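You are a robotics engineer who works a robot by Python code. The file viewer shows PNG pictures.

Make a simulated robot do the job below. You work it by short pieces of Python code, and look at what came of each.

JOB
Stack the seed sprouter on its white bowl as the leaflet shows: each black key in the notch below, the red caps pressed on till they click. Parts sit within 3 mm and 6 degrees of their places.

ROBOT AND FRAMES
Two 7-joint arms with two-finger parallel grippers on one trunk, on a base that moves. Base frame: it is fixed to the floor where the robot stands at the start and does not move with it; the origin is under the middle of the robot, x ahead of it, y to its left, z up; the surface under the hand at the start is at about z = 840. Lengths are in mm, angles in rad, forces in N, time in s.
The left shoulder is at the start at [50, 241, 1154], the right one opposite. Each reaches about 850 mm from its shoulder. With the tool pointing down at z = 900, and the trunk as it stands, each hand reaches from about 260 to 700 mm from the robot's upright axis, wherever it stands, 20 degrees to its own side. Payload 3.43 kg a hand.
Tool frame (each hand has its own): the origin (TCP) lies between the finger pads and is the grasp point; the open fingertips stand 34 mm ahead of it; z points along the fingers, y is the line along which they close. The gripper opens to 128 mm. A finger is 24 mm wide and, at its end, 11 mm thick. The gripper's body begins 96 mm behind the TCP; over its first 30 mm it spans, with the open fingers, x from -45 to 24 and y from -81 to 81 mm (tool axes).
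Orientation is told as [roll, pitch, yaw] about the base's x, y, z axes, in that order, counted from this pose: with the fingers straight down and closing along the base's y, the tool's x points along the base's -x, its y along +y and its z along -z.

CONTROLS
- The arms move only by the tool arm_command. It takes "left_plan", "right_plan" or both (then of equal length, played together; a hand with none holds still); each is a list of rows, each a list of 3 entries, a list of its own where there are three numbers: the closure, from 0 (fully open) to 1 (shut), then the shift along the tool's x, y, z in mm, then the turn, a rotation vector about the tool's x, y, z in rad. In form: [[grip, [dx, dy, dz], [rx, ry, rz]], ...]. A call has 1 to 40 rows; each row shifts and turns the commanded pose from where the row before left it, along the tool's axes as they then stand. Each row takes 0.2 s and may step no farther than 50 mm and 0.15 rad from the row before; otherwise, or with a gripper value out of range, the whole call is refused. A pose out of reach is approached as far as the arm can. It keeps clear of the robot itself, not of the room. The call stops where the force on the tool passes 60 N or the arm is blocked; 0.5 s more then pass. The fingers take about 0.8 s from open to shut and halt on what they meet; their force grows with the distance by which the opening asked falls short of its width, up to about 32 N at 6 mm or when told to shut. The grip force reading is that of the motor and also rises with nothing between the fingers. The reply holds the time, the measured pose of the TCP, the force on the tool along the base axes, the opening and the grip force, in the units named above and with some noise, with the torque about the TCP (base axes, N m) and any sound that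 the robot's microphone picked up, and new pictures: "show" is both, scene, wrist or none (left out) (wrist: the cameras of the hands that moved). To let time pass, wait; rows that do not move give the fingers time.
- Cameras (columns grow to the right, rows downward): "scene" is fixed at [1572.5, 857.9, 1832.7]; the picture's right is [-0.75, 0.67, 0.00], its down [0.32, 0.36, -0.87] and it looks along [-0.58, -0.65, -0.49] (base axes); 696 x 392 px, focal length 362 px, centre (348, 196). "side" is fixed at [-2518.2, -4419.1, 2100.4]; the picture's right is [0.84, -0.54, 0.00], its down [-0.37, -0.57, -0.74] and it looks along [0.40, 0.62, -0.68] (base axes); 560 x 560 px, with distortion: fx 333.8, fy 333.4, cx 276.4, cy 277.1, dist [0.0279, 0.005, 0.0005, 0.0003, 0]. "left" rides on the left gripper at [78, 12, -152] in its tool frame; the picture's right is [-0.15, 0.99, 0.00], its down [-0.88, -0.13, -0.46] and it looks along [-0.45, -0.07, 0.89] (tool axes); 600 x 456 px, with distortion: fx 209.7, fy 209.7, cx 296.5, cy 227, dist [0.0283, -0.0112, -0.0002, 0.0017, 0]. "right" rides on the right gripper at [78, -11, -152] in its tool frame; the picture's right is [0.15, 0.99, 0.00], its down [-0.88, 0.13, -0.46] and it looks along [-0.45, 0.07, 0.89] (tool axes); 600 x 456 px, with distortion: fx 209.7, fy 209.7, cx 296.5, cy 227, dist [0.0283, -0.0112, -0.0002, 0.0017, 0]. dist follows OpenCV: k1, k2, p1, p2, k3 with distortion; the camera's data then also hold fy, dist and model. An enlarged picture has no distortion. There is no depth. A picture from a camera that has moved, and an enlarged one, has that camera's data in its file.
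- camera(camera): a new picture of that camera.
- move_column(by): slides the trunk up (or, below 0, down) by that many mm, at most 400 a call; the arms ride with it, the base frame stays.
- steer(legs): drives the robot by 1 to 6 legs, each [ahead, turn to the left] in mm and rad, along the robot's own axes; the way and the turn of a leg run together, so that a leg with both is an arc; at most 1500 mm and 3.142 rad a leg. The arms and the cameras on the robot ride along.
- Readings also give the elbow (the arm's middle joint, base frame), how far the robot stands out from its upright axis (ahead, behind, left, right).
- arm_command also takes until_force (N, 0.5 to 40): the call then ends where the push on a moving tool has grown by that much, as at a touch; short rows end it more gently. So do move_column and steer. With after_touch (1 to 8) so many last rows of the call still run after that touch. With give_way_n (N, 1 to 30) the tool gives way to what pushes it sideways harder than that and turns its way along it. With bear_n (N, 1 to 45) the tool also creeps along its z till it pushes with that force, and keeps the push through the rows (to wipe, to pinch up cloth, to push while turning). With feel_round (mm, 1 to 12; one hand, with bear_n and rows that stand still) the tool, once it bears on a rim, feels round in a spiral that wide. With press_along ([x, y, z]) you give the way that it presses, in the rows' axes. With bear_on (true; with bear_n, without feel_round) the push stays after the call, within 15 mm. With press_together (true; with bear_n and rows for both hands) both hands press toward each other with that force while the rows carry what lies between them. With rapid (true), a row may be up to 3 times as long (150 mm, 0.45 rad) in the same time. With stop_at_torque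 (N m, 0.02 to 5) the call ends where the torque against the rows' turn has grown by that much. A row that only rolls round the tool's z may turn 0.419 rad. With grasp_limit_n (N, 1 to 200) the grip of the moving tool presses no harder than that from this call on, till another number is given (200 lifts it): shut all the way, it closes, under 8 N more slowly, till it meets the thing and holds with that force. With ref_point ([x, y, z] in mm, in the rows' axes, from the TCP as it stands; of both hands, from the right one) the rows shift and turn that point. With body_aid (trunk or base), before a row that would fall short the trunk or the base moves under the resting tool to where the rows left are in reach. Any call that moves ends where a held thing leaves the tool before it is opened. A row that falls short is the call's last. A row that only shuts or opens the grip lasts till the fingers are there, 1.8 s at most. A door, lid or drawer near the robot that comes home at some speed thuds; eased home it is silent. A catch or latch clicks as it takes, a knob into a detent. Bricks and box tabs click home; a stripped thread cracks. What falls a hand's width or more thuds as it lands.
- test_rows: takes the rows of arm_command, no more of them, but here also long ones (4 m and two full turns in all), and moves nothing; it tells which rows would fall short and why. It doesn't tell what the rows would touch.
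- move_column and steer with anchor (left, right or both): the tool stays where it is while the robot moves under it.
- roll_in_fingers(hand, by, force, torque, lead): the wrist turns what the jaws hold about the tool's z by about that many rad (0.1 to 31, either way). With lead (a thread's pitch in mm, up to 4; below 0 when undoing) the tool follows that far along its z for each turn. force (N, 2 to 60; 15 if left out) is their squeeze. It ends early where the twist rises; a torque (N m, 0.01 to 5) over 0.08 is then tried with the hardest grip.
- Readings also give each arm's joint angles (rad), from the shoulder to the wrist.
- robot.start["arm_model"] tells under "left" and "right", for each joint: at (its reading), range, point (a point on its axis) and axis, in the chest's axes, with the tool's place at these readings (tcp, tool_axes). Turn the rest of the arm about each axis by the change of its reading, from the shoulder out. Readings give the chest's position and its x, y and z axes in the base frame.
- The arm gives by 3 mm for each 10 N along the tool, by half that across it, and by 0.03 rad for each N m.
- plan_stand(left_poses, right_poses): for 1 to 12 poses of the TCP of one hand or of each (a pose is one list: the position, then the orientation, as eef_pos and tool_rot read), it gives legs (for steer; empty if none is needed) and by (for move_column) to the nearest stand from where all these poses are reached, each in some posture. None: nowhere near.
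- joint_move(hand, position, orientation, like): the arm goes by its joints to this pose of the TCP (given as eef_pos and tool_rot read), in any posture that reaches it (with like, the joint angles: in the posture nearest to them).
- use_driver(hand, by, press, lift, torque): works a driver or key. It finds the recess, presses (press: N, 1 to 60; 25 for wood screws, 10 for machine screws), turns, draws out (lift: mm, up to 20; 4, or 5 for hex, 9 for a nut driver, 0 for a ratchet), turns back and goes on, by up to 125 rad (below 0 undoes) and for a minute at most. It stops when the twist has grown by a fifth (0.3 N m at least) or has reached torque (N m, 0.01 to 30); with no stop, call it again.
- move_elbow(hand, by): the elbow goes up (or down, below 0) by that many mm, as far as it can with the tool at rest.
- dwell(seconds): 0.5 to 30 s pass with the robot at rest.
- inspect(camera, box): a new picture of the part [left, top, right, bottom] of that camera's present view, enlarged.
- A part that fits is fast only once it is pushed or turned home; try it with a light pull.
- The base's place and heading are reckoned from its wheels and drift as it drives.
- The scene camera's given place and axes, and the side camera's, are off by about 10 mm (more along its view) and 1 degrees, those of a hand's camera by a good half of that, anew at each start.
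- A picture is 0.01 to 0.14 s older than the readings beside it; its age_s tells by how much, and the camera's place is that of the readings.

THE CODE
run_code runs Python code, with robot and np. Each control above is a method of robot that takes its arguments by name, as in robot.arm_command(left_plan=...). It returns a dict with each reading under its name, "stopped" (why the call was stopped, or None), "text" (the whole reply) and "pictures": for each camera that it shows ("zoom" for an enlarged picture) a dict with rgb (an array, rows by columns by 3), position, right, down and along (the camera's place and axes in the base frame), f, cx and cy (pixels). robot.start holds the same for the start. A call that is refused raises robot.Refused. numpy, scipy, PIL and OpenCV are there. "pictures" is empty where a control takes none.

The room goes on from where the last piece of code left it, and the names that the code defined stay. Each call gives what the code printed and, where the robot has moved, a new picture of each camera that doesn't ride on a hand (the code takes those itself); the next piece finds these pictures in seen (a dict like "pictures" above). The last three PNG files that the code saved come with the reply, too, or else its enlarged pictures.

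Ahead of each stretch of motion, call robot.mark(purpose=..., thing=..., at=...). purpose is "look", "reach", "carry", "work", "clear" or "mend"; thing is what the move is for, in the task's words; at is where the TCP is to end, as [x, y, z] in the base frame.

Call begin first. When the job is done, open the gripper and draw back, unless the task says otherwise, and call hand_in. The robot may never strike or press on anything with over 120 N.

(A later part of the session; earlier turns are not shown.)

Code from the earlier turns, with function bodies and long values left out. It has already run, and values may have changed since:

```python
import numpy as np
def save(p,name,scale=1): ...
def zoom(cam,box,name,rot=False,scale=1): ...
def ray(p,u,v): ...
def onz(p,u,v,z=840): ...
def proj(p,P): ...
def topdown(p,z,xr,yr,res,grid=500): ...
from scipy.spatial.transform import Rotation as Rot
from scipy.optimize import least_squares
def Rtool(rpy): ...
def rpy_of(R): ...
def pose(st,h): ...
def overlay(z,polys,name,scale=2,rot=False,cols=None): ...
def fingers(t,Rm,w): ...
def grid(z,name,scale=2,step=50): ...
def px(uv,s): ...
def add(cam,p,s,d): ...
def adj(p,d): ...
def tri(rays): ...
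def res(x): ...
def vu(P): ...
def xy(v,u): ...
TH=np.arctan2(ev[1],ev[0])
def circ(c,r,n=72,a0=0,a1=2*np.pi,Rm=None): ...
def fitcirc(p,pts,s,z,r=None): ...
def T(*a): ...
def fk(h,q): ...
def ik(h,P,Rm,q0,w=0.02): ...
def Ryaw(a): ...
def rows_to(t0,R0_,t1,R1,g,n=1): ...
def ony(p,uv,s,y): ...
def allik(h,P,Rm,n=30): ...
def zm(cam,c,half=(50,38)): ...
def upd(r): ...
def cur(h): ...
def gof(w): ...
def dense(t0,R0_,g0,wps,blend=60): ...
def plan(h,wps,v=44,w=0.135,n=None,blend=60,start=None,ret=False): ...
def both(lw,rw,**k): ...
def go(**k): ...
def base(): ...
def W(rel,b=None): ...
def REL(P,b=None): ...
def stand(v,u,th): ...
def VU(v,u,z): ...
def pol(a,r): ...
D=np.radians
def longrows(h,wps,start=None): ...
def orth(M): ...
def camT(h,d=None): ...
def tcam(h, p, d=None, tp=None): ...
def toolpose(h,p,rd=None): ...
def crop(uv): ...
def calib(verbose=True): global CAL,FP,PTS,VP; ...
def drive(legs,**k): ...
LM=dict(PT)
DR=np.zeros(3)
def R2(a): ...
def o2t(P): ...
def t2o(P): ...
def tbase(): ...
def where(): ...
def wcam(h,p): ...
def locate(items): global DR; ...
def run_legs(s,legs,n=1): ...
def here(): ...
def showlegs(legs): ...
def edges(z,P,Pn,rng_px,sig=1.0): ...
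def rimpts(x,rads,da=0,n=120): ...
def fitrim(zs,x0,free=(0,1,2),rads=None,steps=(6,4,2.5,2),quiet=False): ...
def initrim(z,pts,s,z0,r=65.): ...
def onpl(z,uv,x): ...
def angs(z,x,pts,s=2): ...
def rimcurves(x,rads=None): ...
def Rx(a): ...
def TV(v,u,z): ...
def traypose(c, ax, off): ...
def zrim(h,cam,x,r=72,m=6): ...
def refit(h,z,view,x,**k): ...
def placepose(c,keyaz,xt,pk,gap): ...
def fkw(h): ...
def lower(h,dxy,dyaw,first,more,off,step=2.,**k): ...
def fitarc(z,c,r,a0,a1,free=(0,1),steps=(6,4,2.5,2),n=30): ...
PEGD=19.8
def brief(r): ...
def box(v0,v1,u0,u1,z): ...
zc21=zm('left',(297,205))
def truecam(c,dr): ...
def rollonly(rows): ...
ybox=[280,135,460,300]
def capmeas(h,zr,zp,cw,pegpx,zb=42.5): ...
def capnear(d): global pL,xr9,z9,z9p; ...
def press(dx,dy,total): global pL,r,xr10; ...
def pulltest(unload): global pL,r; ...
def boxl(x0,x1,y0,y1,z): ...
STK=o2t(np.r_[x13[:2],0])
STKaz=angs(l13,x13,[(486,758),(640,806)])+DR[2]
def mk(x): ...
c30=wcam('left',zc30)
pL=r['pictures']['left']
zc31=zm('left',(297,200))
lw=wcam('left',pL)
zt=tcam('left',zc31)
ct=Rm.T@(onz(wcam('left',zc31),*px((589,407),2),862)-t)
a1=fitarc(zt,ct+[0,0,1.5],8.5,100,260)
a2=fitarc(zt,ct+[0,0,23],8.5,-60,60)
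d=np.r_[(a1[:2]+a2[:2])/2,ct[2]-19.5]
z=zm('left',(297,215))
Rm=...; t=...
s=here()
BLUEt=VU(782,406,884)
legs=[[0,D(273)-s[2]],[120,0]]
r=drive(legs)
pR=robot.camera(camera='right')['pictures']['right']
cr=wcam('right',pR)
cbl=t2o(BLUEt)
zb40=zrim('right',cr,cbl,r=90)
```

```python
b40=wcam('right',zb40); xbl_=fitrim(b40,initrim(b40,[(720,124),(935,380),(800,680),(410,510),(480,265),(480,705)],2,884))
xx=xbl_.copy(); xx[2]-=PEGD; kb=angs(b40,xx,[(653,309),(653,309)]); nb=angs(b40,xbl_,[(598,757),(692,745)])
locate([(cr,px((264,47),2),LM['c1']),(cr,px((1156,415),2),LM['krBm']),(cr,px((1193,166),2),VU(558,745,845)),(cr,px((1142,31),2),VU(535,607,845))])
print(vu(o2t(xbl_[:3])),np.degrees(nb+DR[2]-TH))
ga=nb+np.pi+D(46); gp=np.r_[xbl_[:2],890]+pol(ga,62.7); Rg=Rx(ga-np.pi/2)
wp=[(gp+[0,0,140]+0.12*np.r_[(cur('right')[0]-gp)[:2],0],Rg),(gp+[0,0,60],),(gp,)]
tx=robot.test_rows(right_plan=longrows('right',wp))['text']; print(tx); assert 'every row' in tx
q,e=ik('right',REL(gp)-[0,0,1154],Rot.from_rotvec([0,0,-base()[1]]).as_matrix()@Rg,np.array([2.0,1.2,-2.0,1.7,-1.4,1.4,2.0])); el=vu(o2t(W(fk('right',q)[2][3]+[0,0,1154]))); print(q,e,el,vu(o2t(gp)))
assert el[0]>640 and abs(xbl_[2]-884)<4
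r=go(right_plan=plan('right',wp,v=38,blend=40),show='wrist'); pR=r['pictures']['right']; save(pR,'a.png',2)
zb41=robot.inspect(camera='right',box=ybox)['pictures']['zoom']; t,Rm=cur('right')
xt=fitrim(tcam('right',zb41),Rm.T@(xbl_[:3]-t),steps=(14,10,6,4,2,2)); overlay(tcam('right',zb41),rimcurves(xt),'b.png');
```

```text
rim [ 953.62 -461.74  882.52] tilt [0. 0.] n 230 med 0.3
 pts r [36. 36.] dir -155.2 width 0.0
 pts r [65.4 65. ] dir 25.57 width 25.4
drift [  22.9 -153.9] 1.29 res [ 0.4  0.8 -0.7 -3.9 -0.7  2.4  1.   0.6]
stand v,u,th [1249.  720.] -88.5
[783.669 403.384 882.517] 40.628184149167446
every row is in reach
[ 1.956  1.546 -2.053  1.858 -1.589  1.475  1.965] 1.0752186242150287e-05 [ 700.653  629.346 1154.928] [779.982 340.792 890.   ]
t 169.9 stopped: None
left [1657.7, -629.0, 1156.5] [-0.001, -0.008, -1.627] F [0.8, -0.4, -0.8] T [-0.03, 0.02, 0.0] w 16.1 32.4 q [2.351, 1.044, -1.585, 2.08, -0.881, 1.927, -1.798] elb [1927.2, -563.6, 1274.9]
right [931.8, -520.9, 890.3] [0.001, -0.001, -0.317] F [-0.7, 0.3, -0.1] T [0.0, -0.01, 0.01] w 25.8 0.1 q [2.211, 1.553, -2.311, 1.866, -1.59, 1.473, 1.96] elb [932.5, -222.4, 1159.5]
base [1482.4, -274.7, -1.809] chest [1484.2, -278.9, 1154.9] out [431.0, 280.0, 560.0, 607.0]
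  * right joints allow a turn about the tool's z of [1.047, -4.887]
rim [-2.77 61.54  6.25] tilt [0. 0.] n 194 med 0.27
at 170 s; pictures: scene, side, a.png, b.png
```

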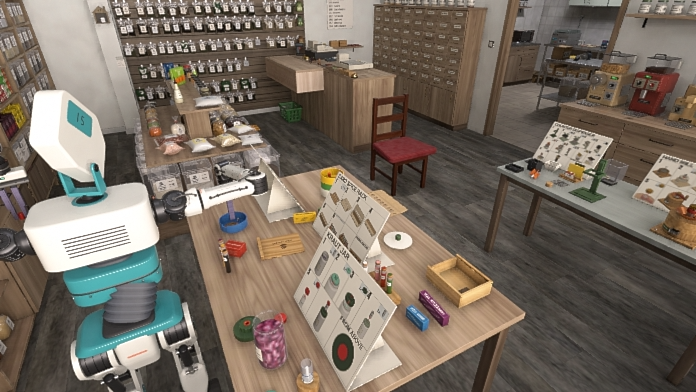

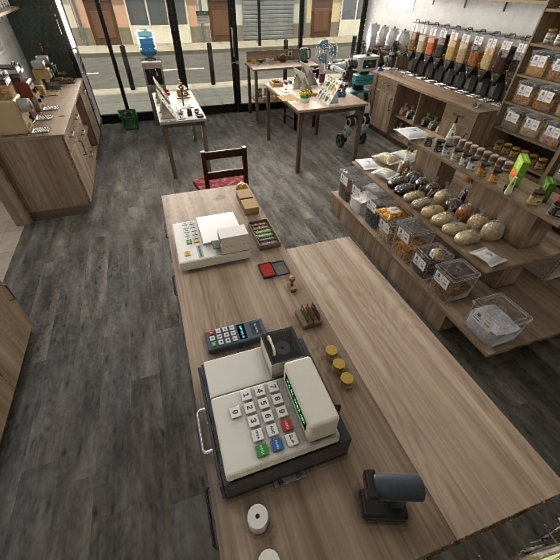

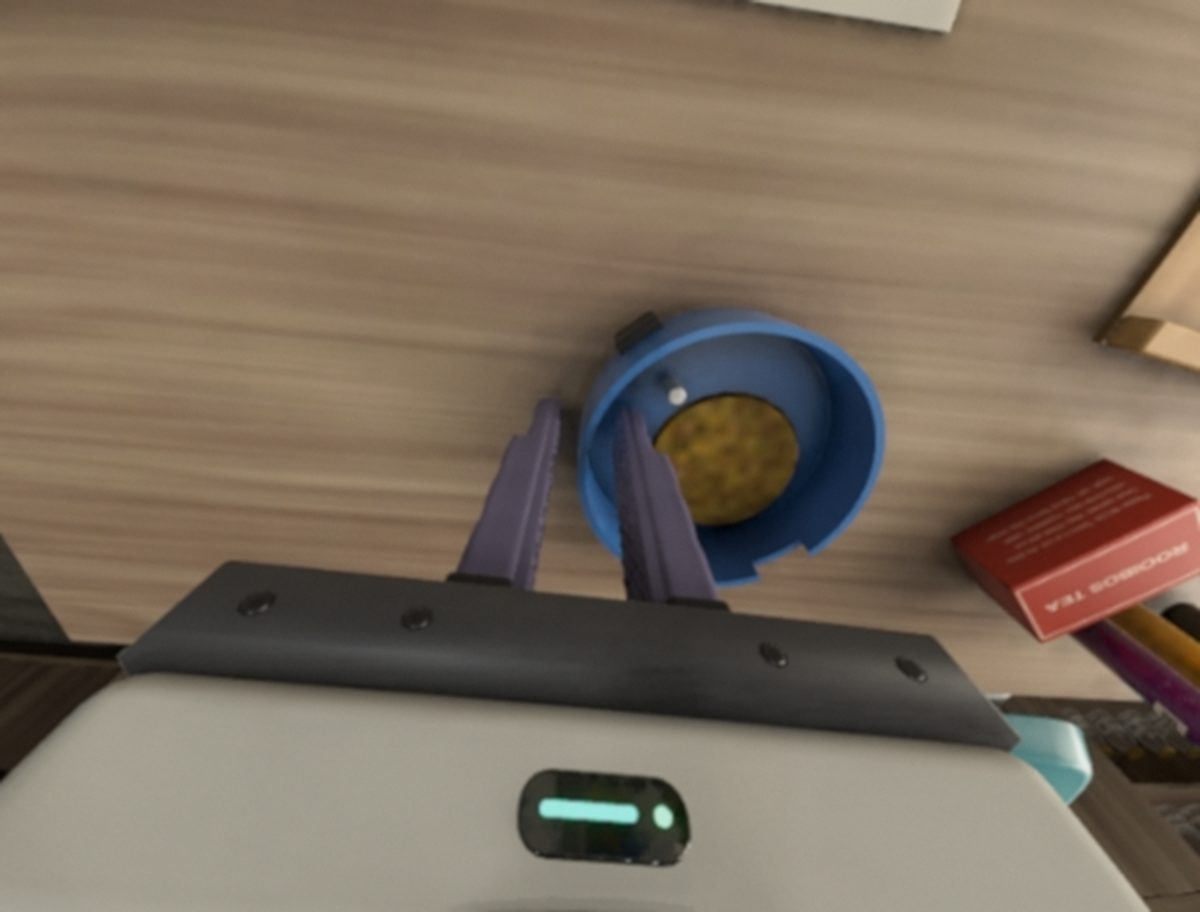

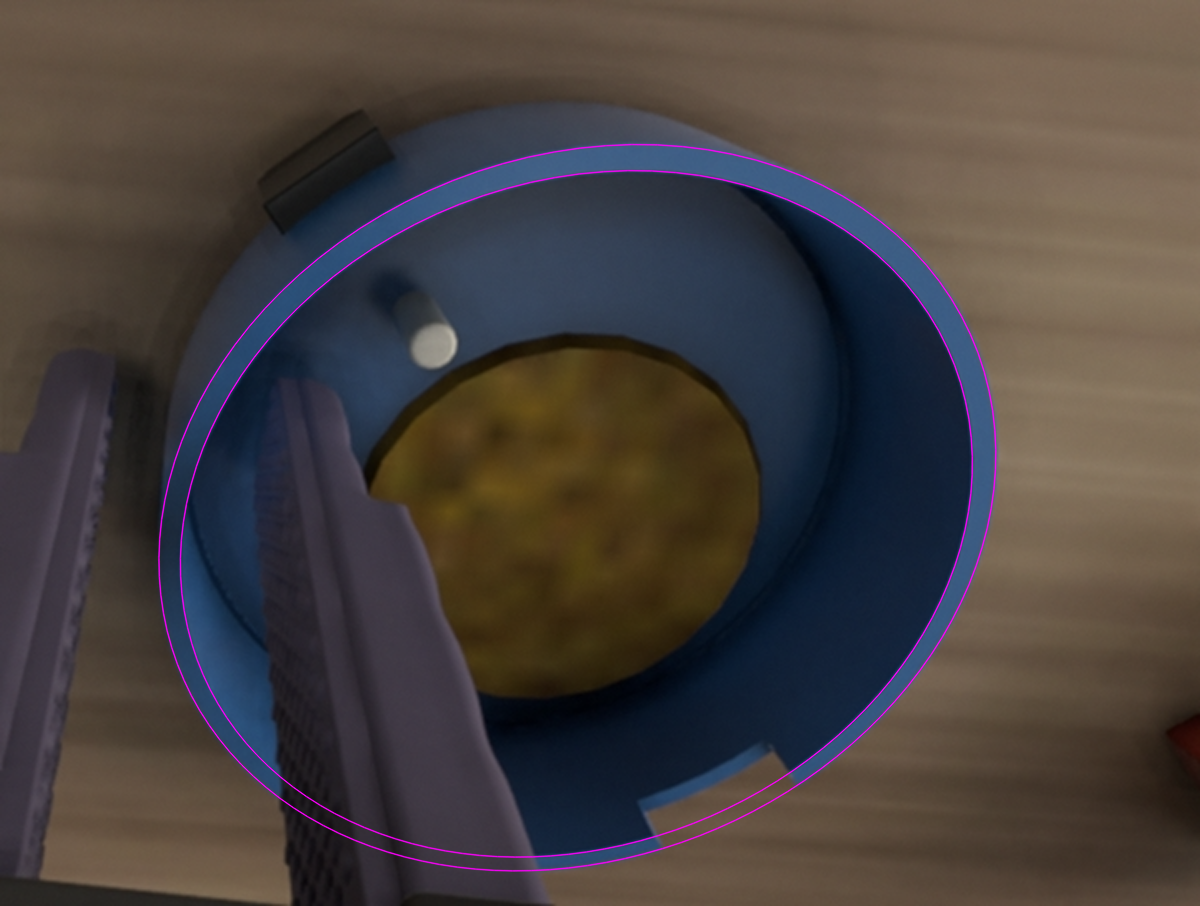

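```python
hd=base()[1]
robot.mark(purpose='carry',thing='blue tray',at=W([380,-220,1195]).round().tolist())
r=go(right_plan=[[gof(14),[-2.5,-1.0,0],[0,0,0]],[1.0,[0,0,0],[0,0,0]]])
t,Rm=cur('right')
a0=ga-np.pi/2; aE=hd+np.pi+D(-140)
while aE<a0: aE+=2*np.pi
print('turn',np.degrees(aE-a0))
wp=[(t+[0,0,90],),(W([400,-320,1120]),Rx(a0+(aE-a0)*0.55)),(W([380,-220,1195]),Rx(aE))]
rows=plan('right',wp,blend=40)
tx=robot.test_rows(right_plan=rows)['text']; print(tx); assert 'every row' in tx
r=go(right_plan=rows,show='wrist')
zb42=robot.inspect(camera='right',box=ybox)['pictures']['zoom']
xt4=fitrim(tcam('right',zb42),[0,62.7,6.2],steps=(14,10,6,4,2,2),free=(0,1,2,3,4)); overlay(tcam('right',zb42),rimcurves(xt4),'a.png')
s=here(); s[2]%=2*np.pi
def mk(x): return [[x[0],D(274)-s[2]],[305*D(94),-D(94)],[x[1],0],[320*np.pi/2,-np.pi/2],[x[2],0],[60*np.pi/2,-np.pi/2]]
goal=np.array([-265,410])
def f(x):
    o=run_legs(s,mk(x)); return np.r_[o[-1][:2]-goal,o[2][1]+322]
so=least_squares(f,[710,980,350]); legs=mk(so.x); showlegs(legs)
```

```text
t 170.6 stopped: None
left [1657.7, -629.0, 1156.5] [-0.001, -0.008, -1.627] F [0.1, 0.5, 0.3] T [0.01, -0.04, -0.02] w 16.1 32.2 q [2.351, 1.044, -1.585, 2.08, -0.881, 1.927, -1.798] elb [1926.2, -564.7, 1275.0]
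right [934.1, -521.8, 890.0] [0.0, -0.001, -0.317] F [0.4, -0.9, -0.5] T [-0.01, -0.02, -0.02] w 2.8 31.6 q [2.21, 1.55, -2.309, 1.873, -1.59, 1.471, 1.97] elb [929.7, -222.9, 1158.6]
base [1482.4, -274.7, -1.809] chest [1484.2, -278.8, 1154.9] out [432.0, 280.0, 560.0, 607.0]
  * right joints allow a turn about the tool's z of [1.047, -4.887]
turn 134.77888332646583
every row is in reach
t 175.3 stopped: None
left [1657.7, -629.1, 1156.3] [0.001, -0.007, -1.627] F [0.2, -0.8, 0.1] T [0.01, -0.03, -0.03] w 16.1 31.7 q [2.351, 1.045, -1.585, 2.082, -0.883, 1.925, -1.798] elb [1926.2, -564.7, 1275.0]
right [1179.2, -593.9, 1195.2] [-0.002, -0.004, 2.027] F [0.8, 0.6, -0.5] T [0.0, -0.04, 0.01] w 2.7 31.6 q [2.409, 0.785, -1.758, 1.717, -0.915, 1.89, 0.291] elb [1000.6, -377.9, 1326.7]
base [1482.4, -274.7, -1.809] chest [1484.3, -278.6, 1155.1] out [452.0, 280.0, 560.0, 513.0]
  * right joints allow a turn about the tool's z of [2.967, -3.316]
rim [ 1.31 62.59  6.26] tilt [-0.001  0.001] n 179 med 0.23
[[718, np.float64(0.045)], [500, np.float64(-1.641)], [980, 0], [503, -1.571], [352, 0], [94, -1.571]]
[[1245.7  721.4  -88.6]
 [1279.6    4.3  -86. ]
 [ 975.3 -322.  -180. ]
 [  -5.  -322.  -180. ]
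 [-325.    -2.  -270. ]
 [-325.   350.  -270. ]
 [-265.   410.  -360. ]]
at 175 s; pictures: scene, side, a.png
```

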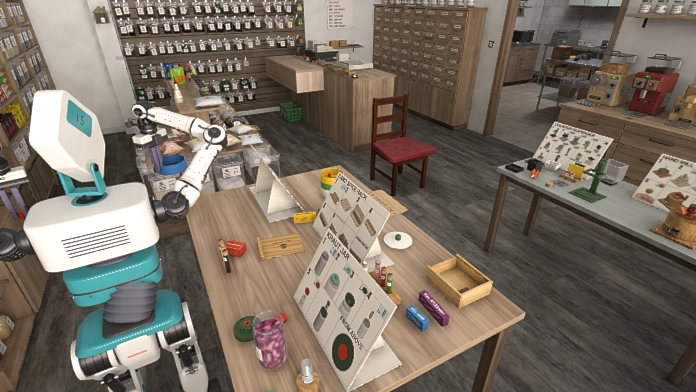

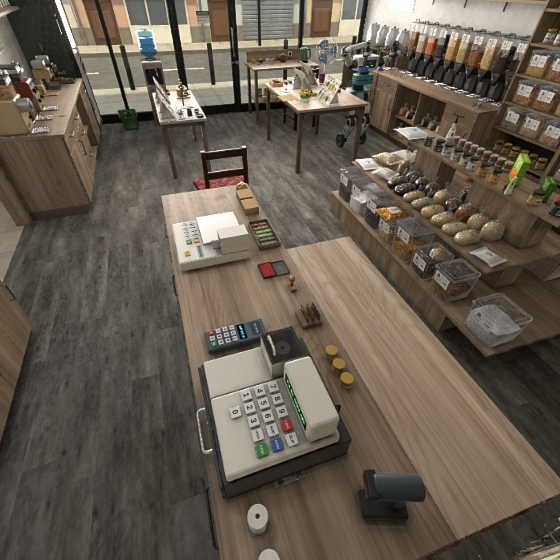

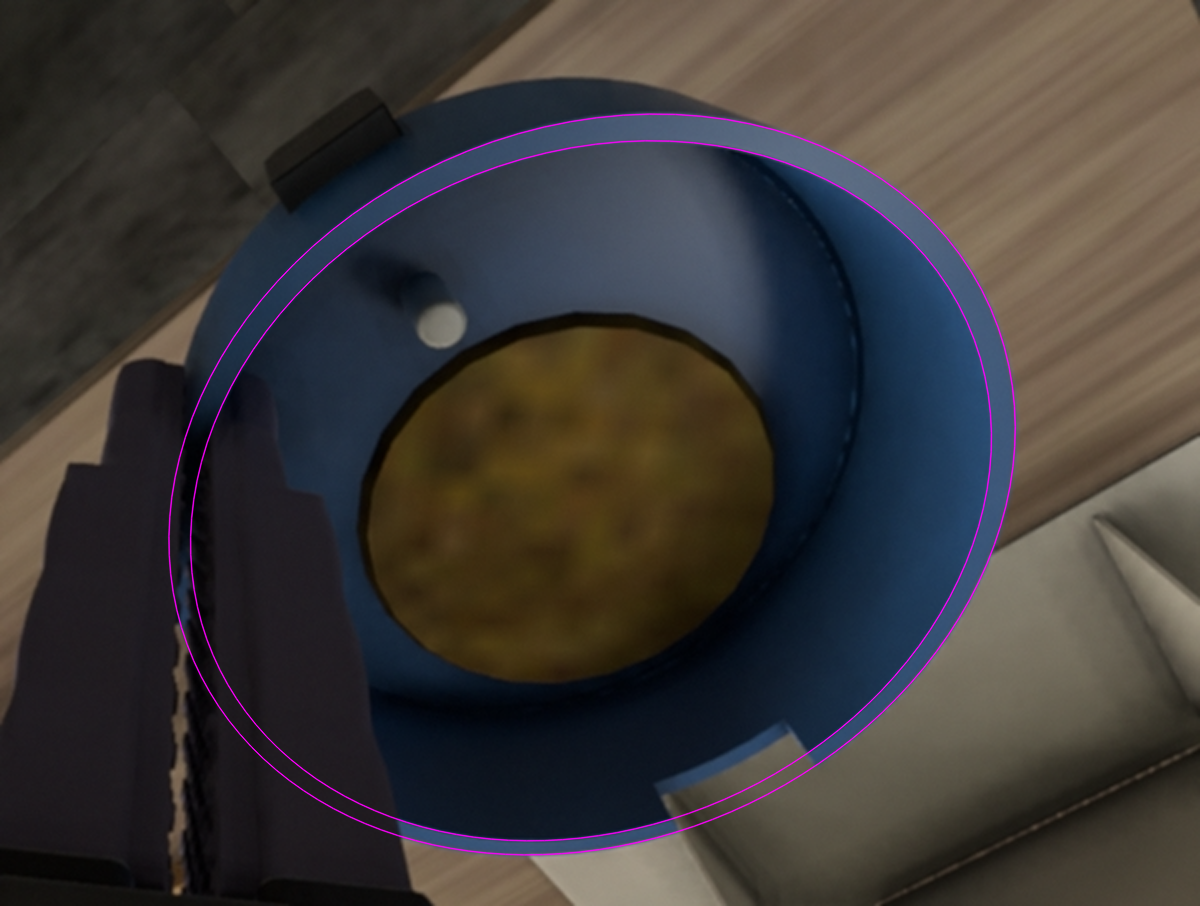

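```python
BN=stand(-265,410,0)
robot.mark(purpose='carry',thing='blue tray and third red cap, to the bowl',at=t2o(W([380,-220,1195],BN)).round().tolist())
r=drive(legs)
pL=robot.camera(camera='left')['pictures']['left']; save(pL,'a.png',2)
pR=robot.camera(camera='right')['pictures']['right']; save(pR,'b.png',2)
```

```text
t 197.6 stopped: None
left [237.8, -35.6, 1157.1] [-0.001, -0.008, 0.013] F [-0.1, 0.3, 0.3] T [0.0, -0.02, 0.0] w 16.1 31.7 q [2.347, 1.045, -1.581, 2.082, -0.883, 1.927, -1.796] elb [157.2, 228.2, 1275.3]
right [235.3, -515.1, 1194.6] [-0.002, -0.004, -2.62] F [-0.1, 0.5, -0.5] T [0.05, 0.0, -0.03] w 2.7 31.8 q [2.407, 0.787, -1.754, 1.721, -0.915, 1.89, 0.295] elb [32.0, -709.2, 1327.3]
base [-101.3, -232.5, -0.168] chest [-99.4, -233.3, 1154.6] out [451.0, 280.0, 560.0, 514.0]
  * cut short leg 2, 4
stand v,u,th [-295.  351.] 5.4
at 198 s; pictures: scene, side, a.png, b.png
```

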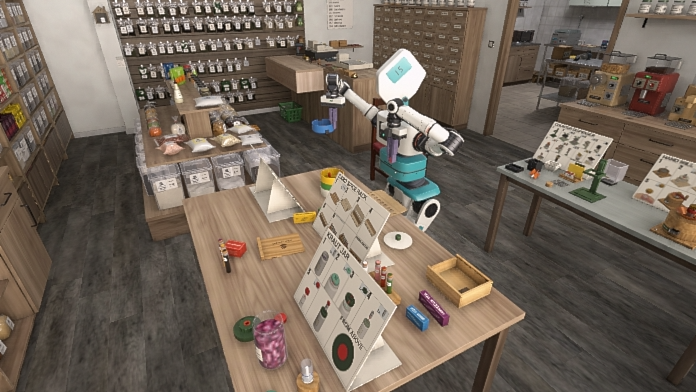

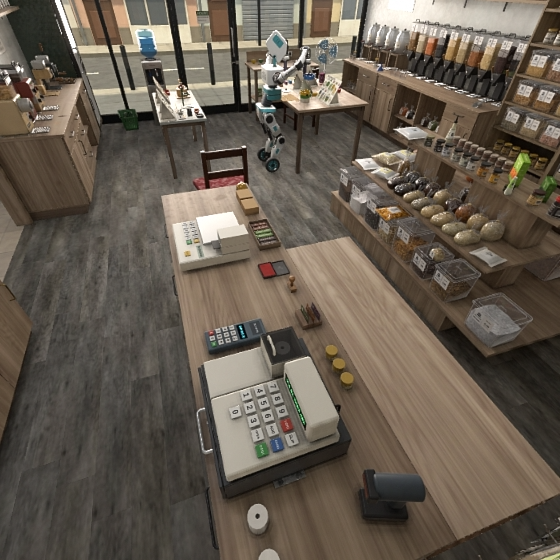

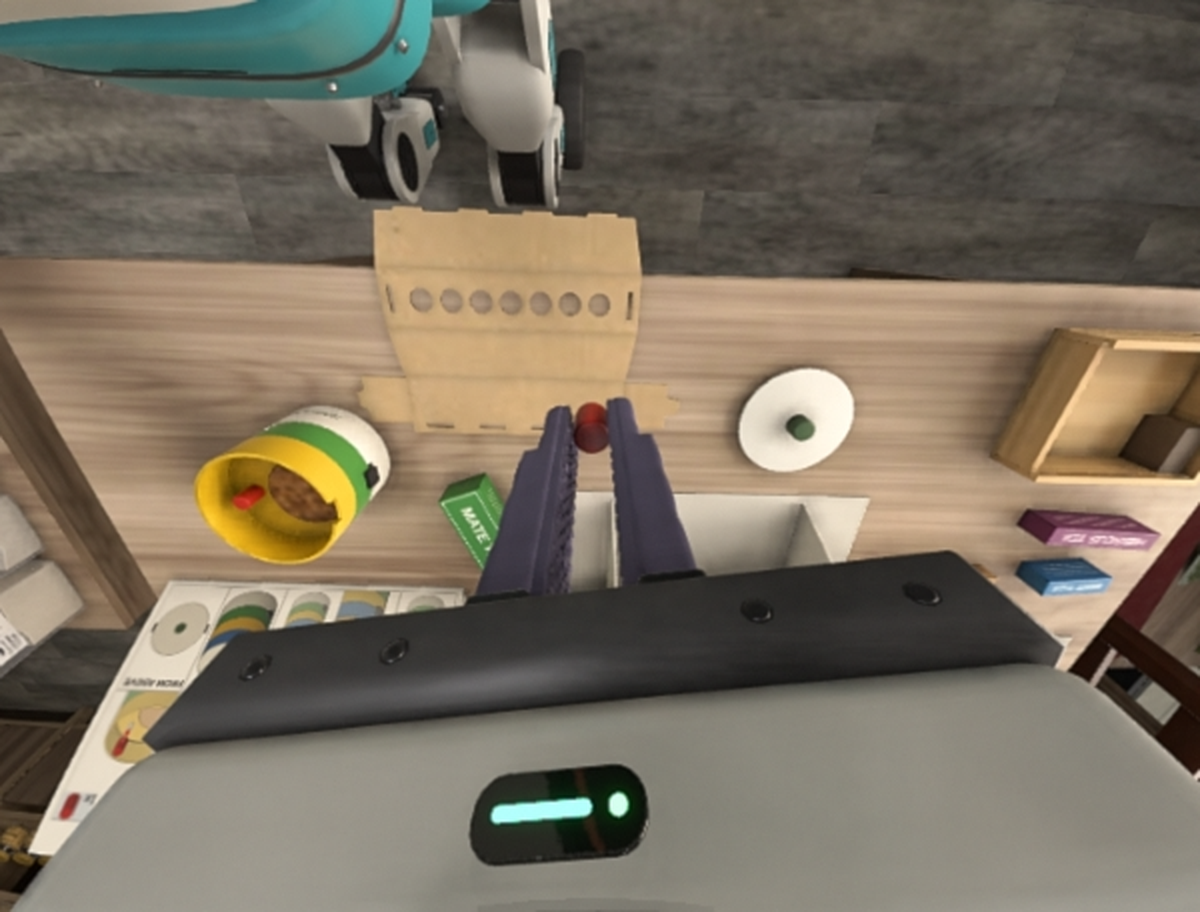

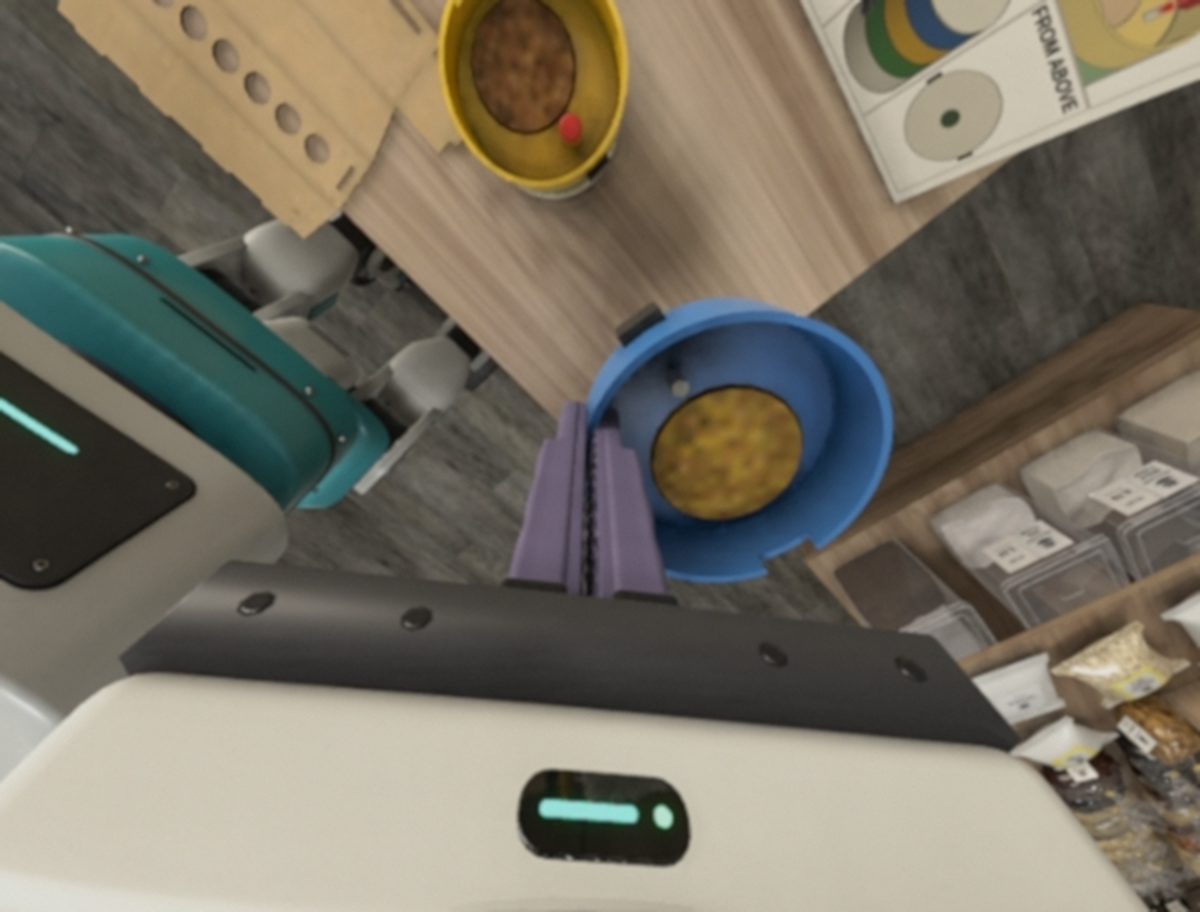

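```python
cl=wcam('left',pL);cr=wcam('right',pR)
locate([(cl,px((375,209),2),LM['cardm']),(cl,px((636,218),2),LM['cardp']),(cl,px((869,498),2),LM['spbp']),(cl,px((170,580),2),LM['sprBR']),(cr,px((896,204),2),LM['sprBR']),(cr,px((304,238),2),LM['cardm'])])
cy_=t2o(STK+[0,0,965.5]); print(cy_,REL(cy_),REL(t2o(LM['knob'])))
z50=zrim('left',cl,cy_+[0,0,-25],r=95); l50=wcam('left',z50); x50=fitrim(l50,cy_,steps=(16,10,6,4,2,2)); overlay(l50,rimcurves(x50),'a.png')
z51=zrim('right',cr,cy_); r51=wcam('right',z51); x51=fitrim(r51,x50,steps=(16,10,6,4,2,2)); overlay(r51,rimcurves(x51),'b.png')
zb43=robot.inspect(camera='right',box=ybox)['pictures']['zoom']; bt5=tcam('right',zb43)
xt5=fitrim(bt5,xt4,steps=(4,2,2),free=(0,1,2,3,4)); grid(zb43,'c.png')
```

```text
drift [  86.6 -136.5] -3.82 res [ 0.8 -0.9 -0.4 -1.2 -0.5  2.1 -0.9 -1.7 -1.1  1.1  2.1  0.5]
stand v,u,th [-259.  387.] 0.3
[ 355.93  -373.176  965.5  ] [474.316 -62.242 965.5  ] [415.364 491.452 872.779]
rim [ 353.71 -377.81  965.59] tilt [0. 0.] n 93 med 0.49
rim [ 354.51 -375.35  963.69] tilt [0. 0.] n 71 med 0.5
rim [ 1.34 62.63  6.12] tilt [-0.  0.] n 186 med 0.33
at 198 s; pictures: a.png, b.png, c.png
```

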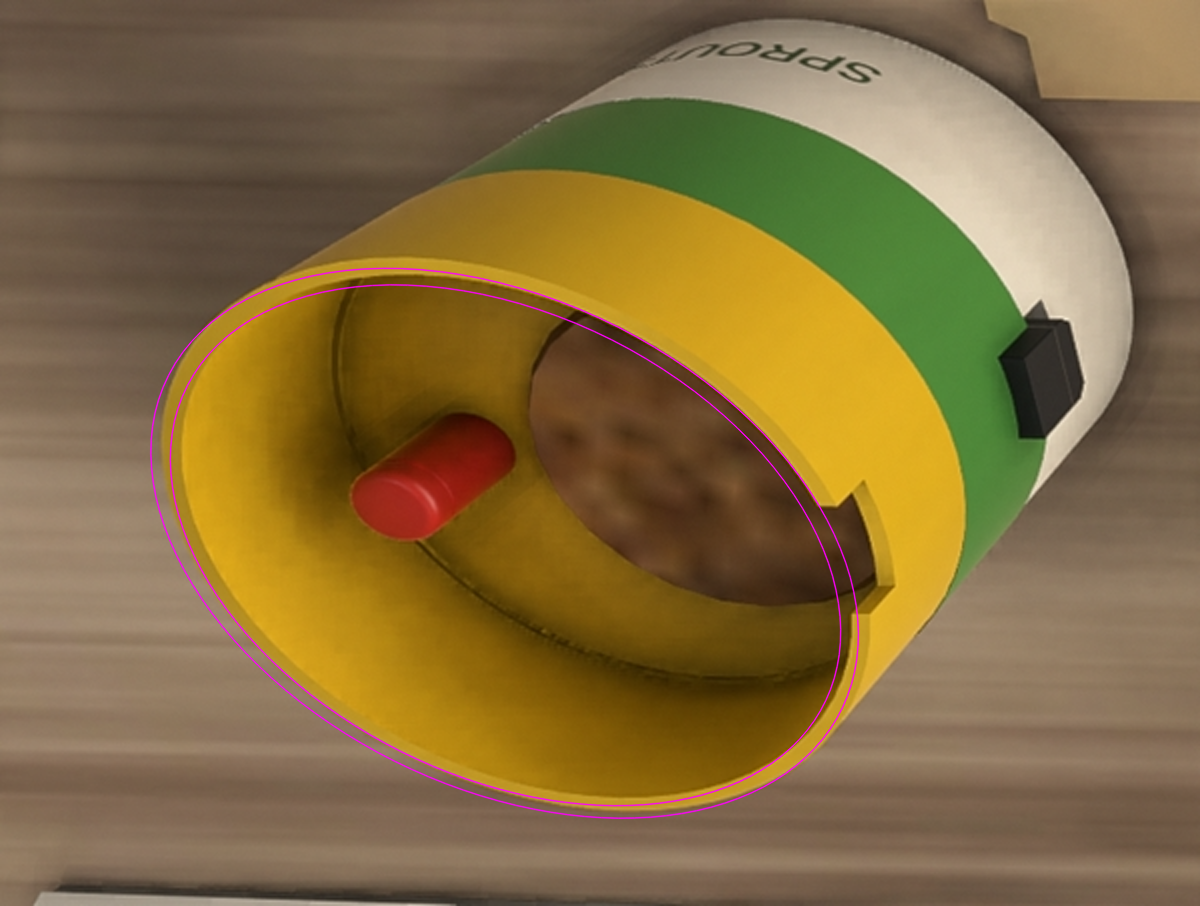

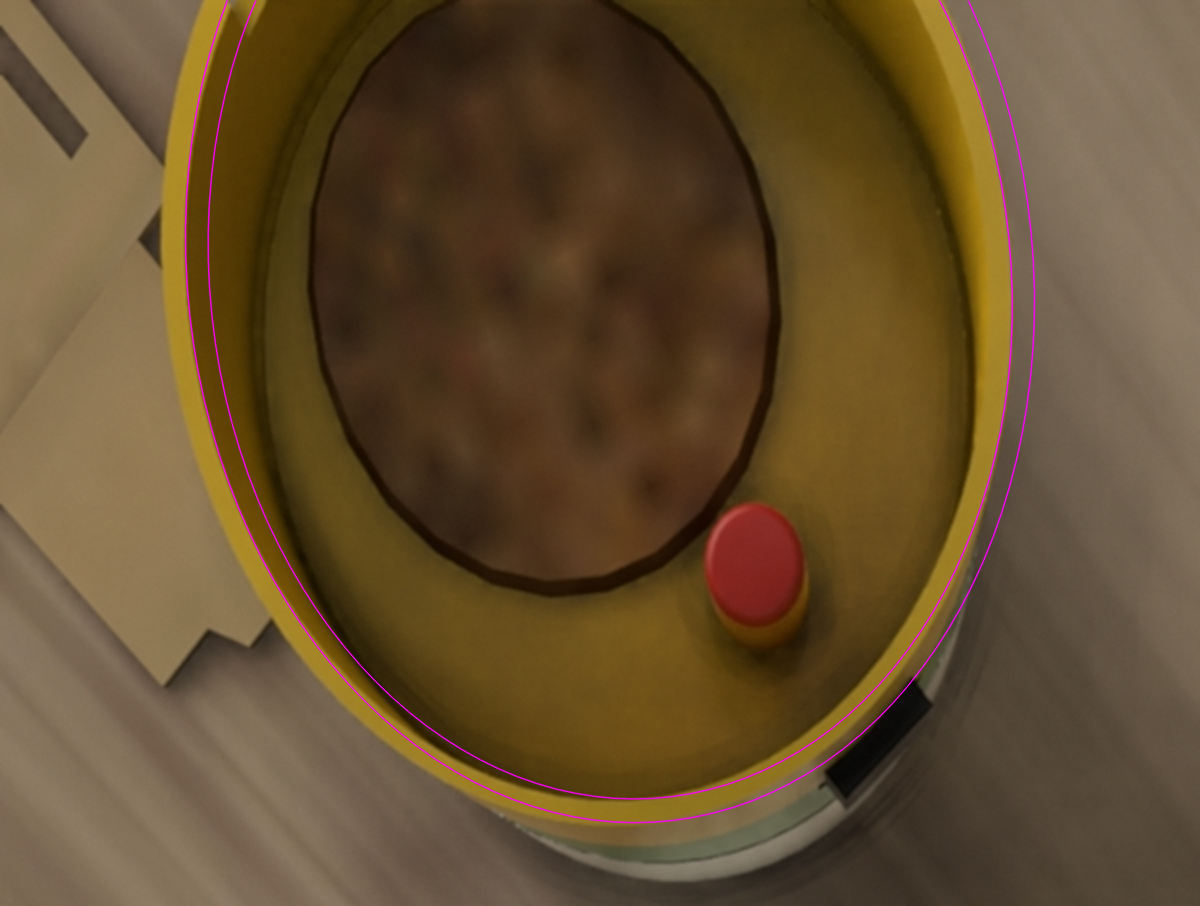

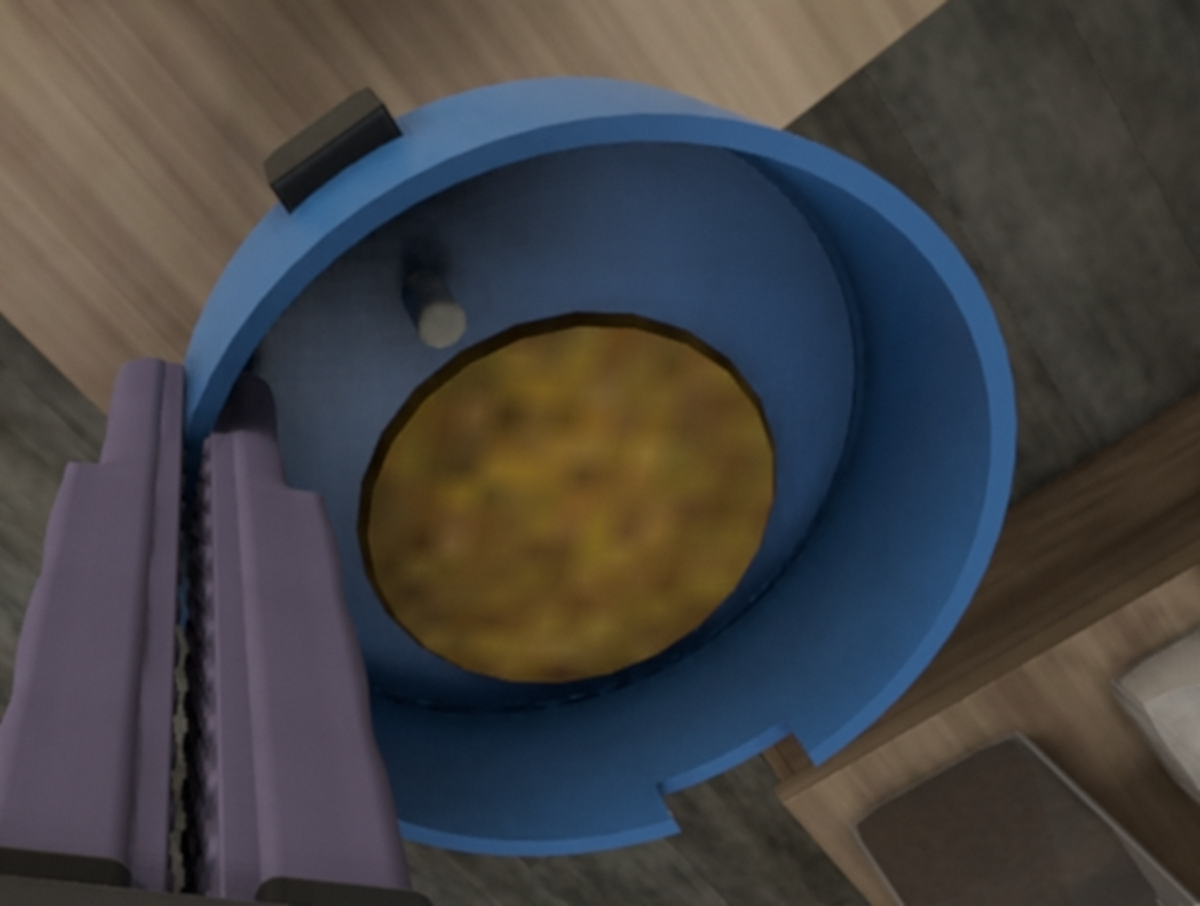

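```python
x50=fitrim(l50,initrim(l50,[(162,440),(400,257),(250,291),(260,645),(450,772),(640,810),(780,782)],2,965.5),steps=(3,2,2)); overlay(l50,rimcurves(x50),'a.png')
x51=fitrim(r51,initrim(r51,[(162,220),(200,470),(330,690),(1012,290),(975,530),(940,5),(620,824)],2,965.5),steps=(3,2,2)); overlay(r51,rimcurves(x51),'b.png')
ny5=angs(l50,x50,[(837,505),(871,612)]); print(np.degrees(STKaz-DR[2]))
kn=angs(bt5,xt5,[(679,832),(816,765)]); xx=xt5.copy(); xx[2]+=PEGD; kp=angs(bt5,xx,[(441,325),(441,325)]); xx[2]=xt5[2]+24; kk=angs(bt5,xx,[(290,212),(402,134)])
```

```text
rim [ 352.09 -374.71  965.49] tilt [0. 0.] n 229 med 0.19
rim [ 352.07 -372.76  963.89] tilt [0. 0.] n 158 med 0.33
 pts r [65.3 65.4] dir 80.5 width 25.4
79.96034966146959
 pts r [65.2 64.9] dir 136.13 width 26.1
 pts r [36.3 36.3] dir -44.12 width 0.0
 pts r [65.4 65.3] dir -43.84 width 20.4
at 198 s; pictures: a.png, b.png
```

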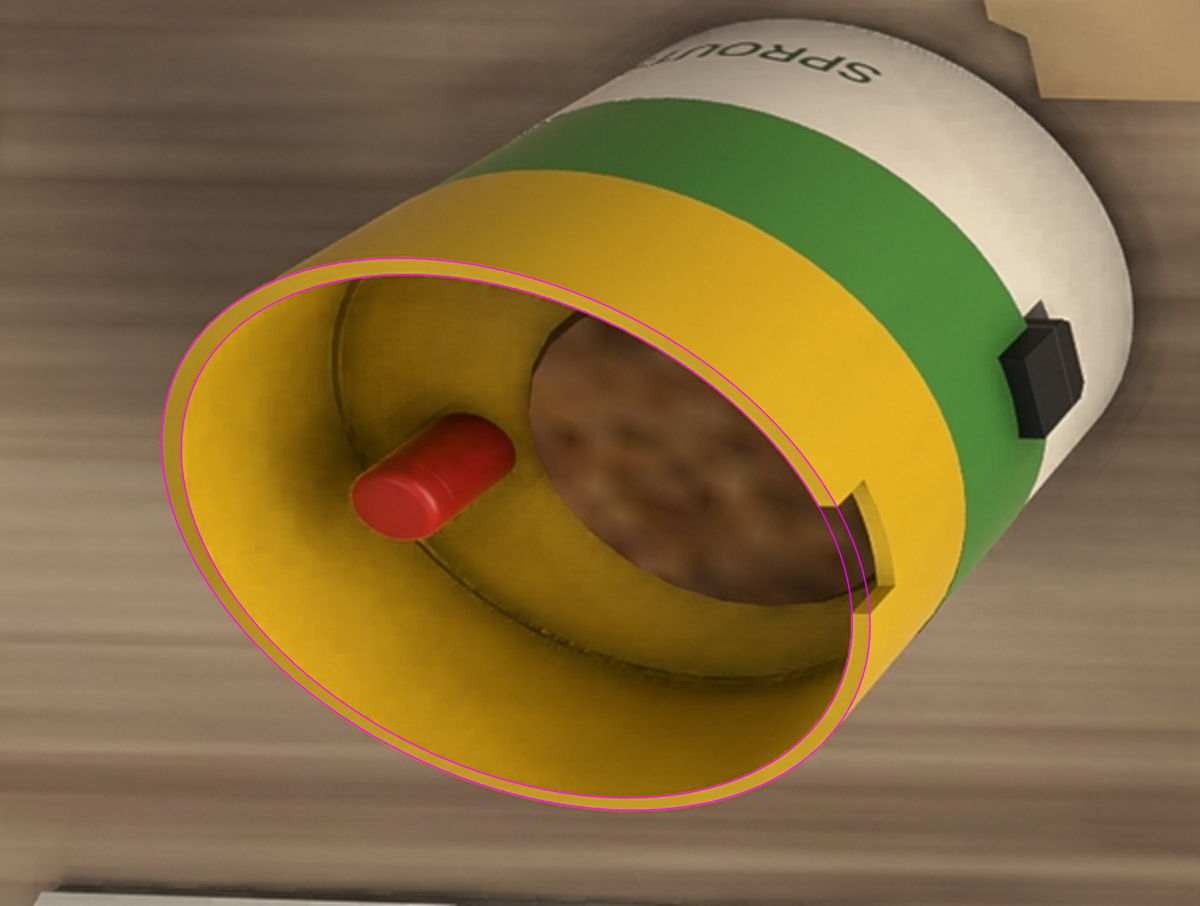

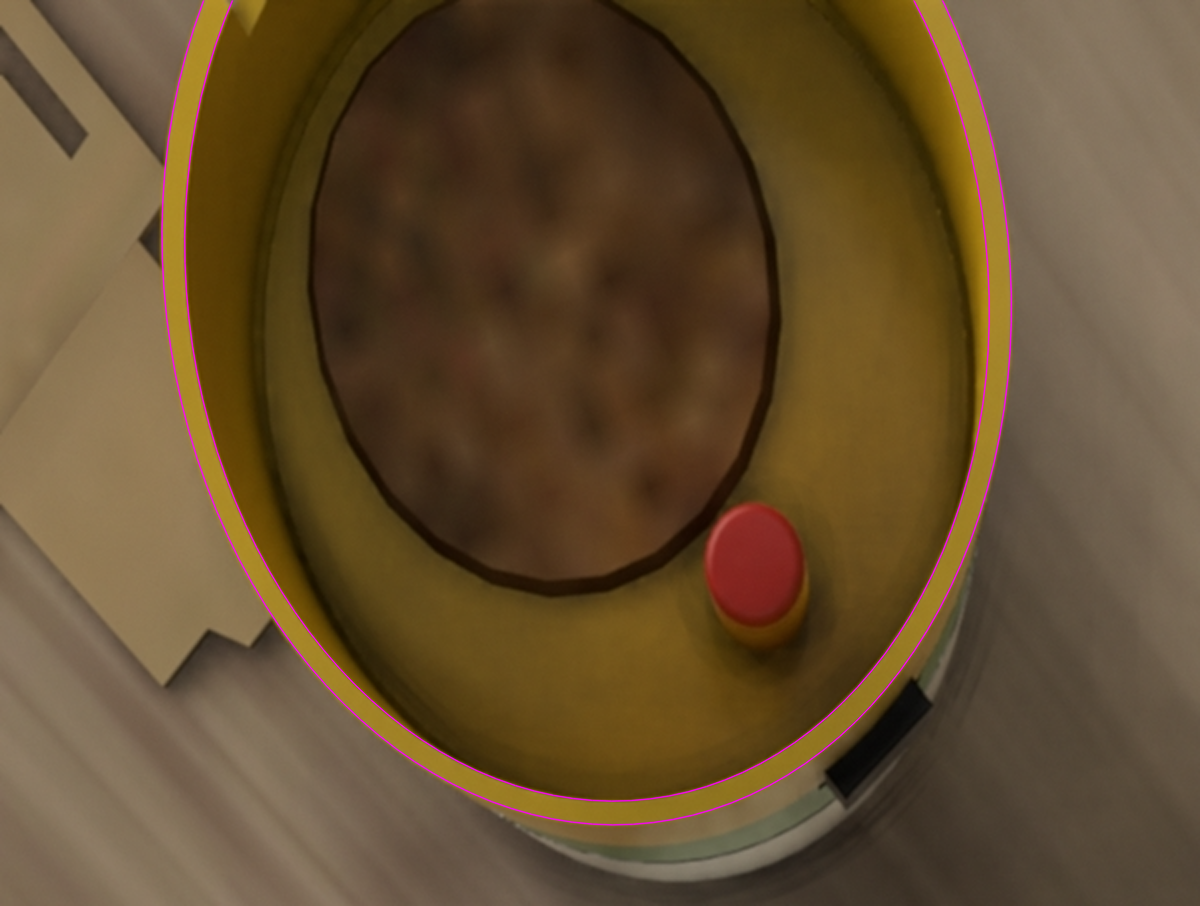

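```python
cy_=np.array([352.1,-373.7,965.3]); KEY=D(80.3)
tp,Rp=placepose(cy_,KEY,xt5,D(-43.9),12)
wpR=[(tp+[0,0,55],Rp),(tp,)]
rows=plan('right',wpR,blend=35,v=38)
tx=robot.test_rows(right_plan=rows)['text']; print(tx); assert 'every row' in tx
robot.mark(purpose='carry',thing='blue tray',at=(tp-[0,0,19]).round().tolist())
r=go(right_plan=rows,show='wrist'); pR=r['pictures']['right']; pL=robot.camera(camera='left')['pictures']['left']
zy6=robot.inspect(camera='right',box=[270,120,420,235])['pictures']['zoom']; yt6=tcam('right',zy6)
t,Rm=toolpose('right',pR,cur('right')); ct=t+Rm@xt5[:3]; print('tray centre',ct)
z52=zrim('left',wcam('left',pL),cy_+[0,0,28],r=92); l52=wcam('left',z52)
xu=fitrim(l52,ct,steps=(6,4,2,2)); xl=fitrim(l52,x50,free=(0,1),steps=(3,2,2)); overlay(l52,[circ(xu[:3],65),circ(xl[:3],65)],'b.png')
x0=np.r_[xt5[:2],xt5[2]+ct[2]-cy_[2]]; overlay(yt6,[circ(x0,65)],'a.png'); grid(zy6,'c.png')
```

```text
every row is in reach
t 199.9 stopped: None
left [238.0, -35.7, 1157.0] [-0.001, -0.005, 0.012] F [0.3, 0.6, 0.3] T [0.02, 0.03, 0.02] w 16.1 32.6 q [2.347, 1.045, -1.581, 2.08, -0.883, 1.927, -1.796] elb [157.2, 228.2, 1275.3]
right [312.3, -325.0, 1027.9] [0.002, 0.003, -2.511] F [0.1, -0.5, -0.5] T [0.08, 0.06, 0.0] w 2.7 31.7 q [2.077, 0.255, -1.843, 1.641, -1.089, 1.421, 0.482] elb [164.0, -583.1, 1298.1]
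base [-101.2, -232.5, -0.168] chest [-99.2, -233.3, 1154.4] out [488.0, 280.0, 560.0, 362.0]
  * right joints allow a turn about the tool's z of [3.142, -3.491]
tray centre [ 350.884 -373.876 1021.149]
rim [ 351.55 -375.58 1020.92] tilt [0. 0.] n 185 med 0.2
rim [ 351.58 -374.48  965.49] tilt [0. 0.] n 101 med 0.14
at 200 s; pictures: scene, side, b.png, a.png, c.png
```

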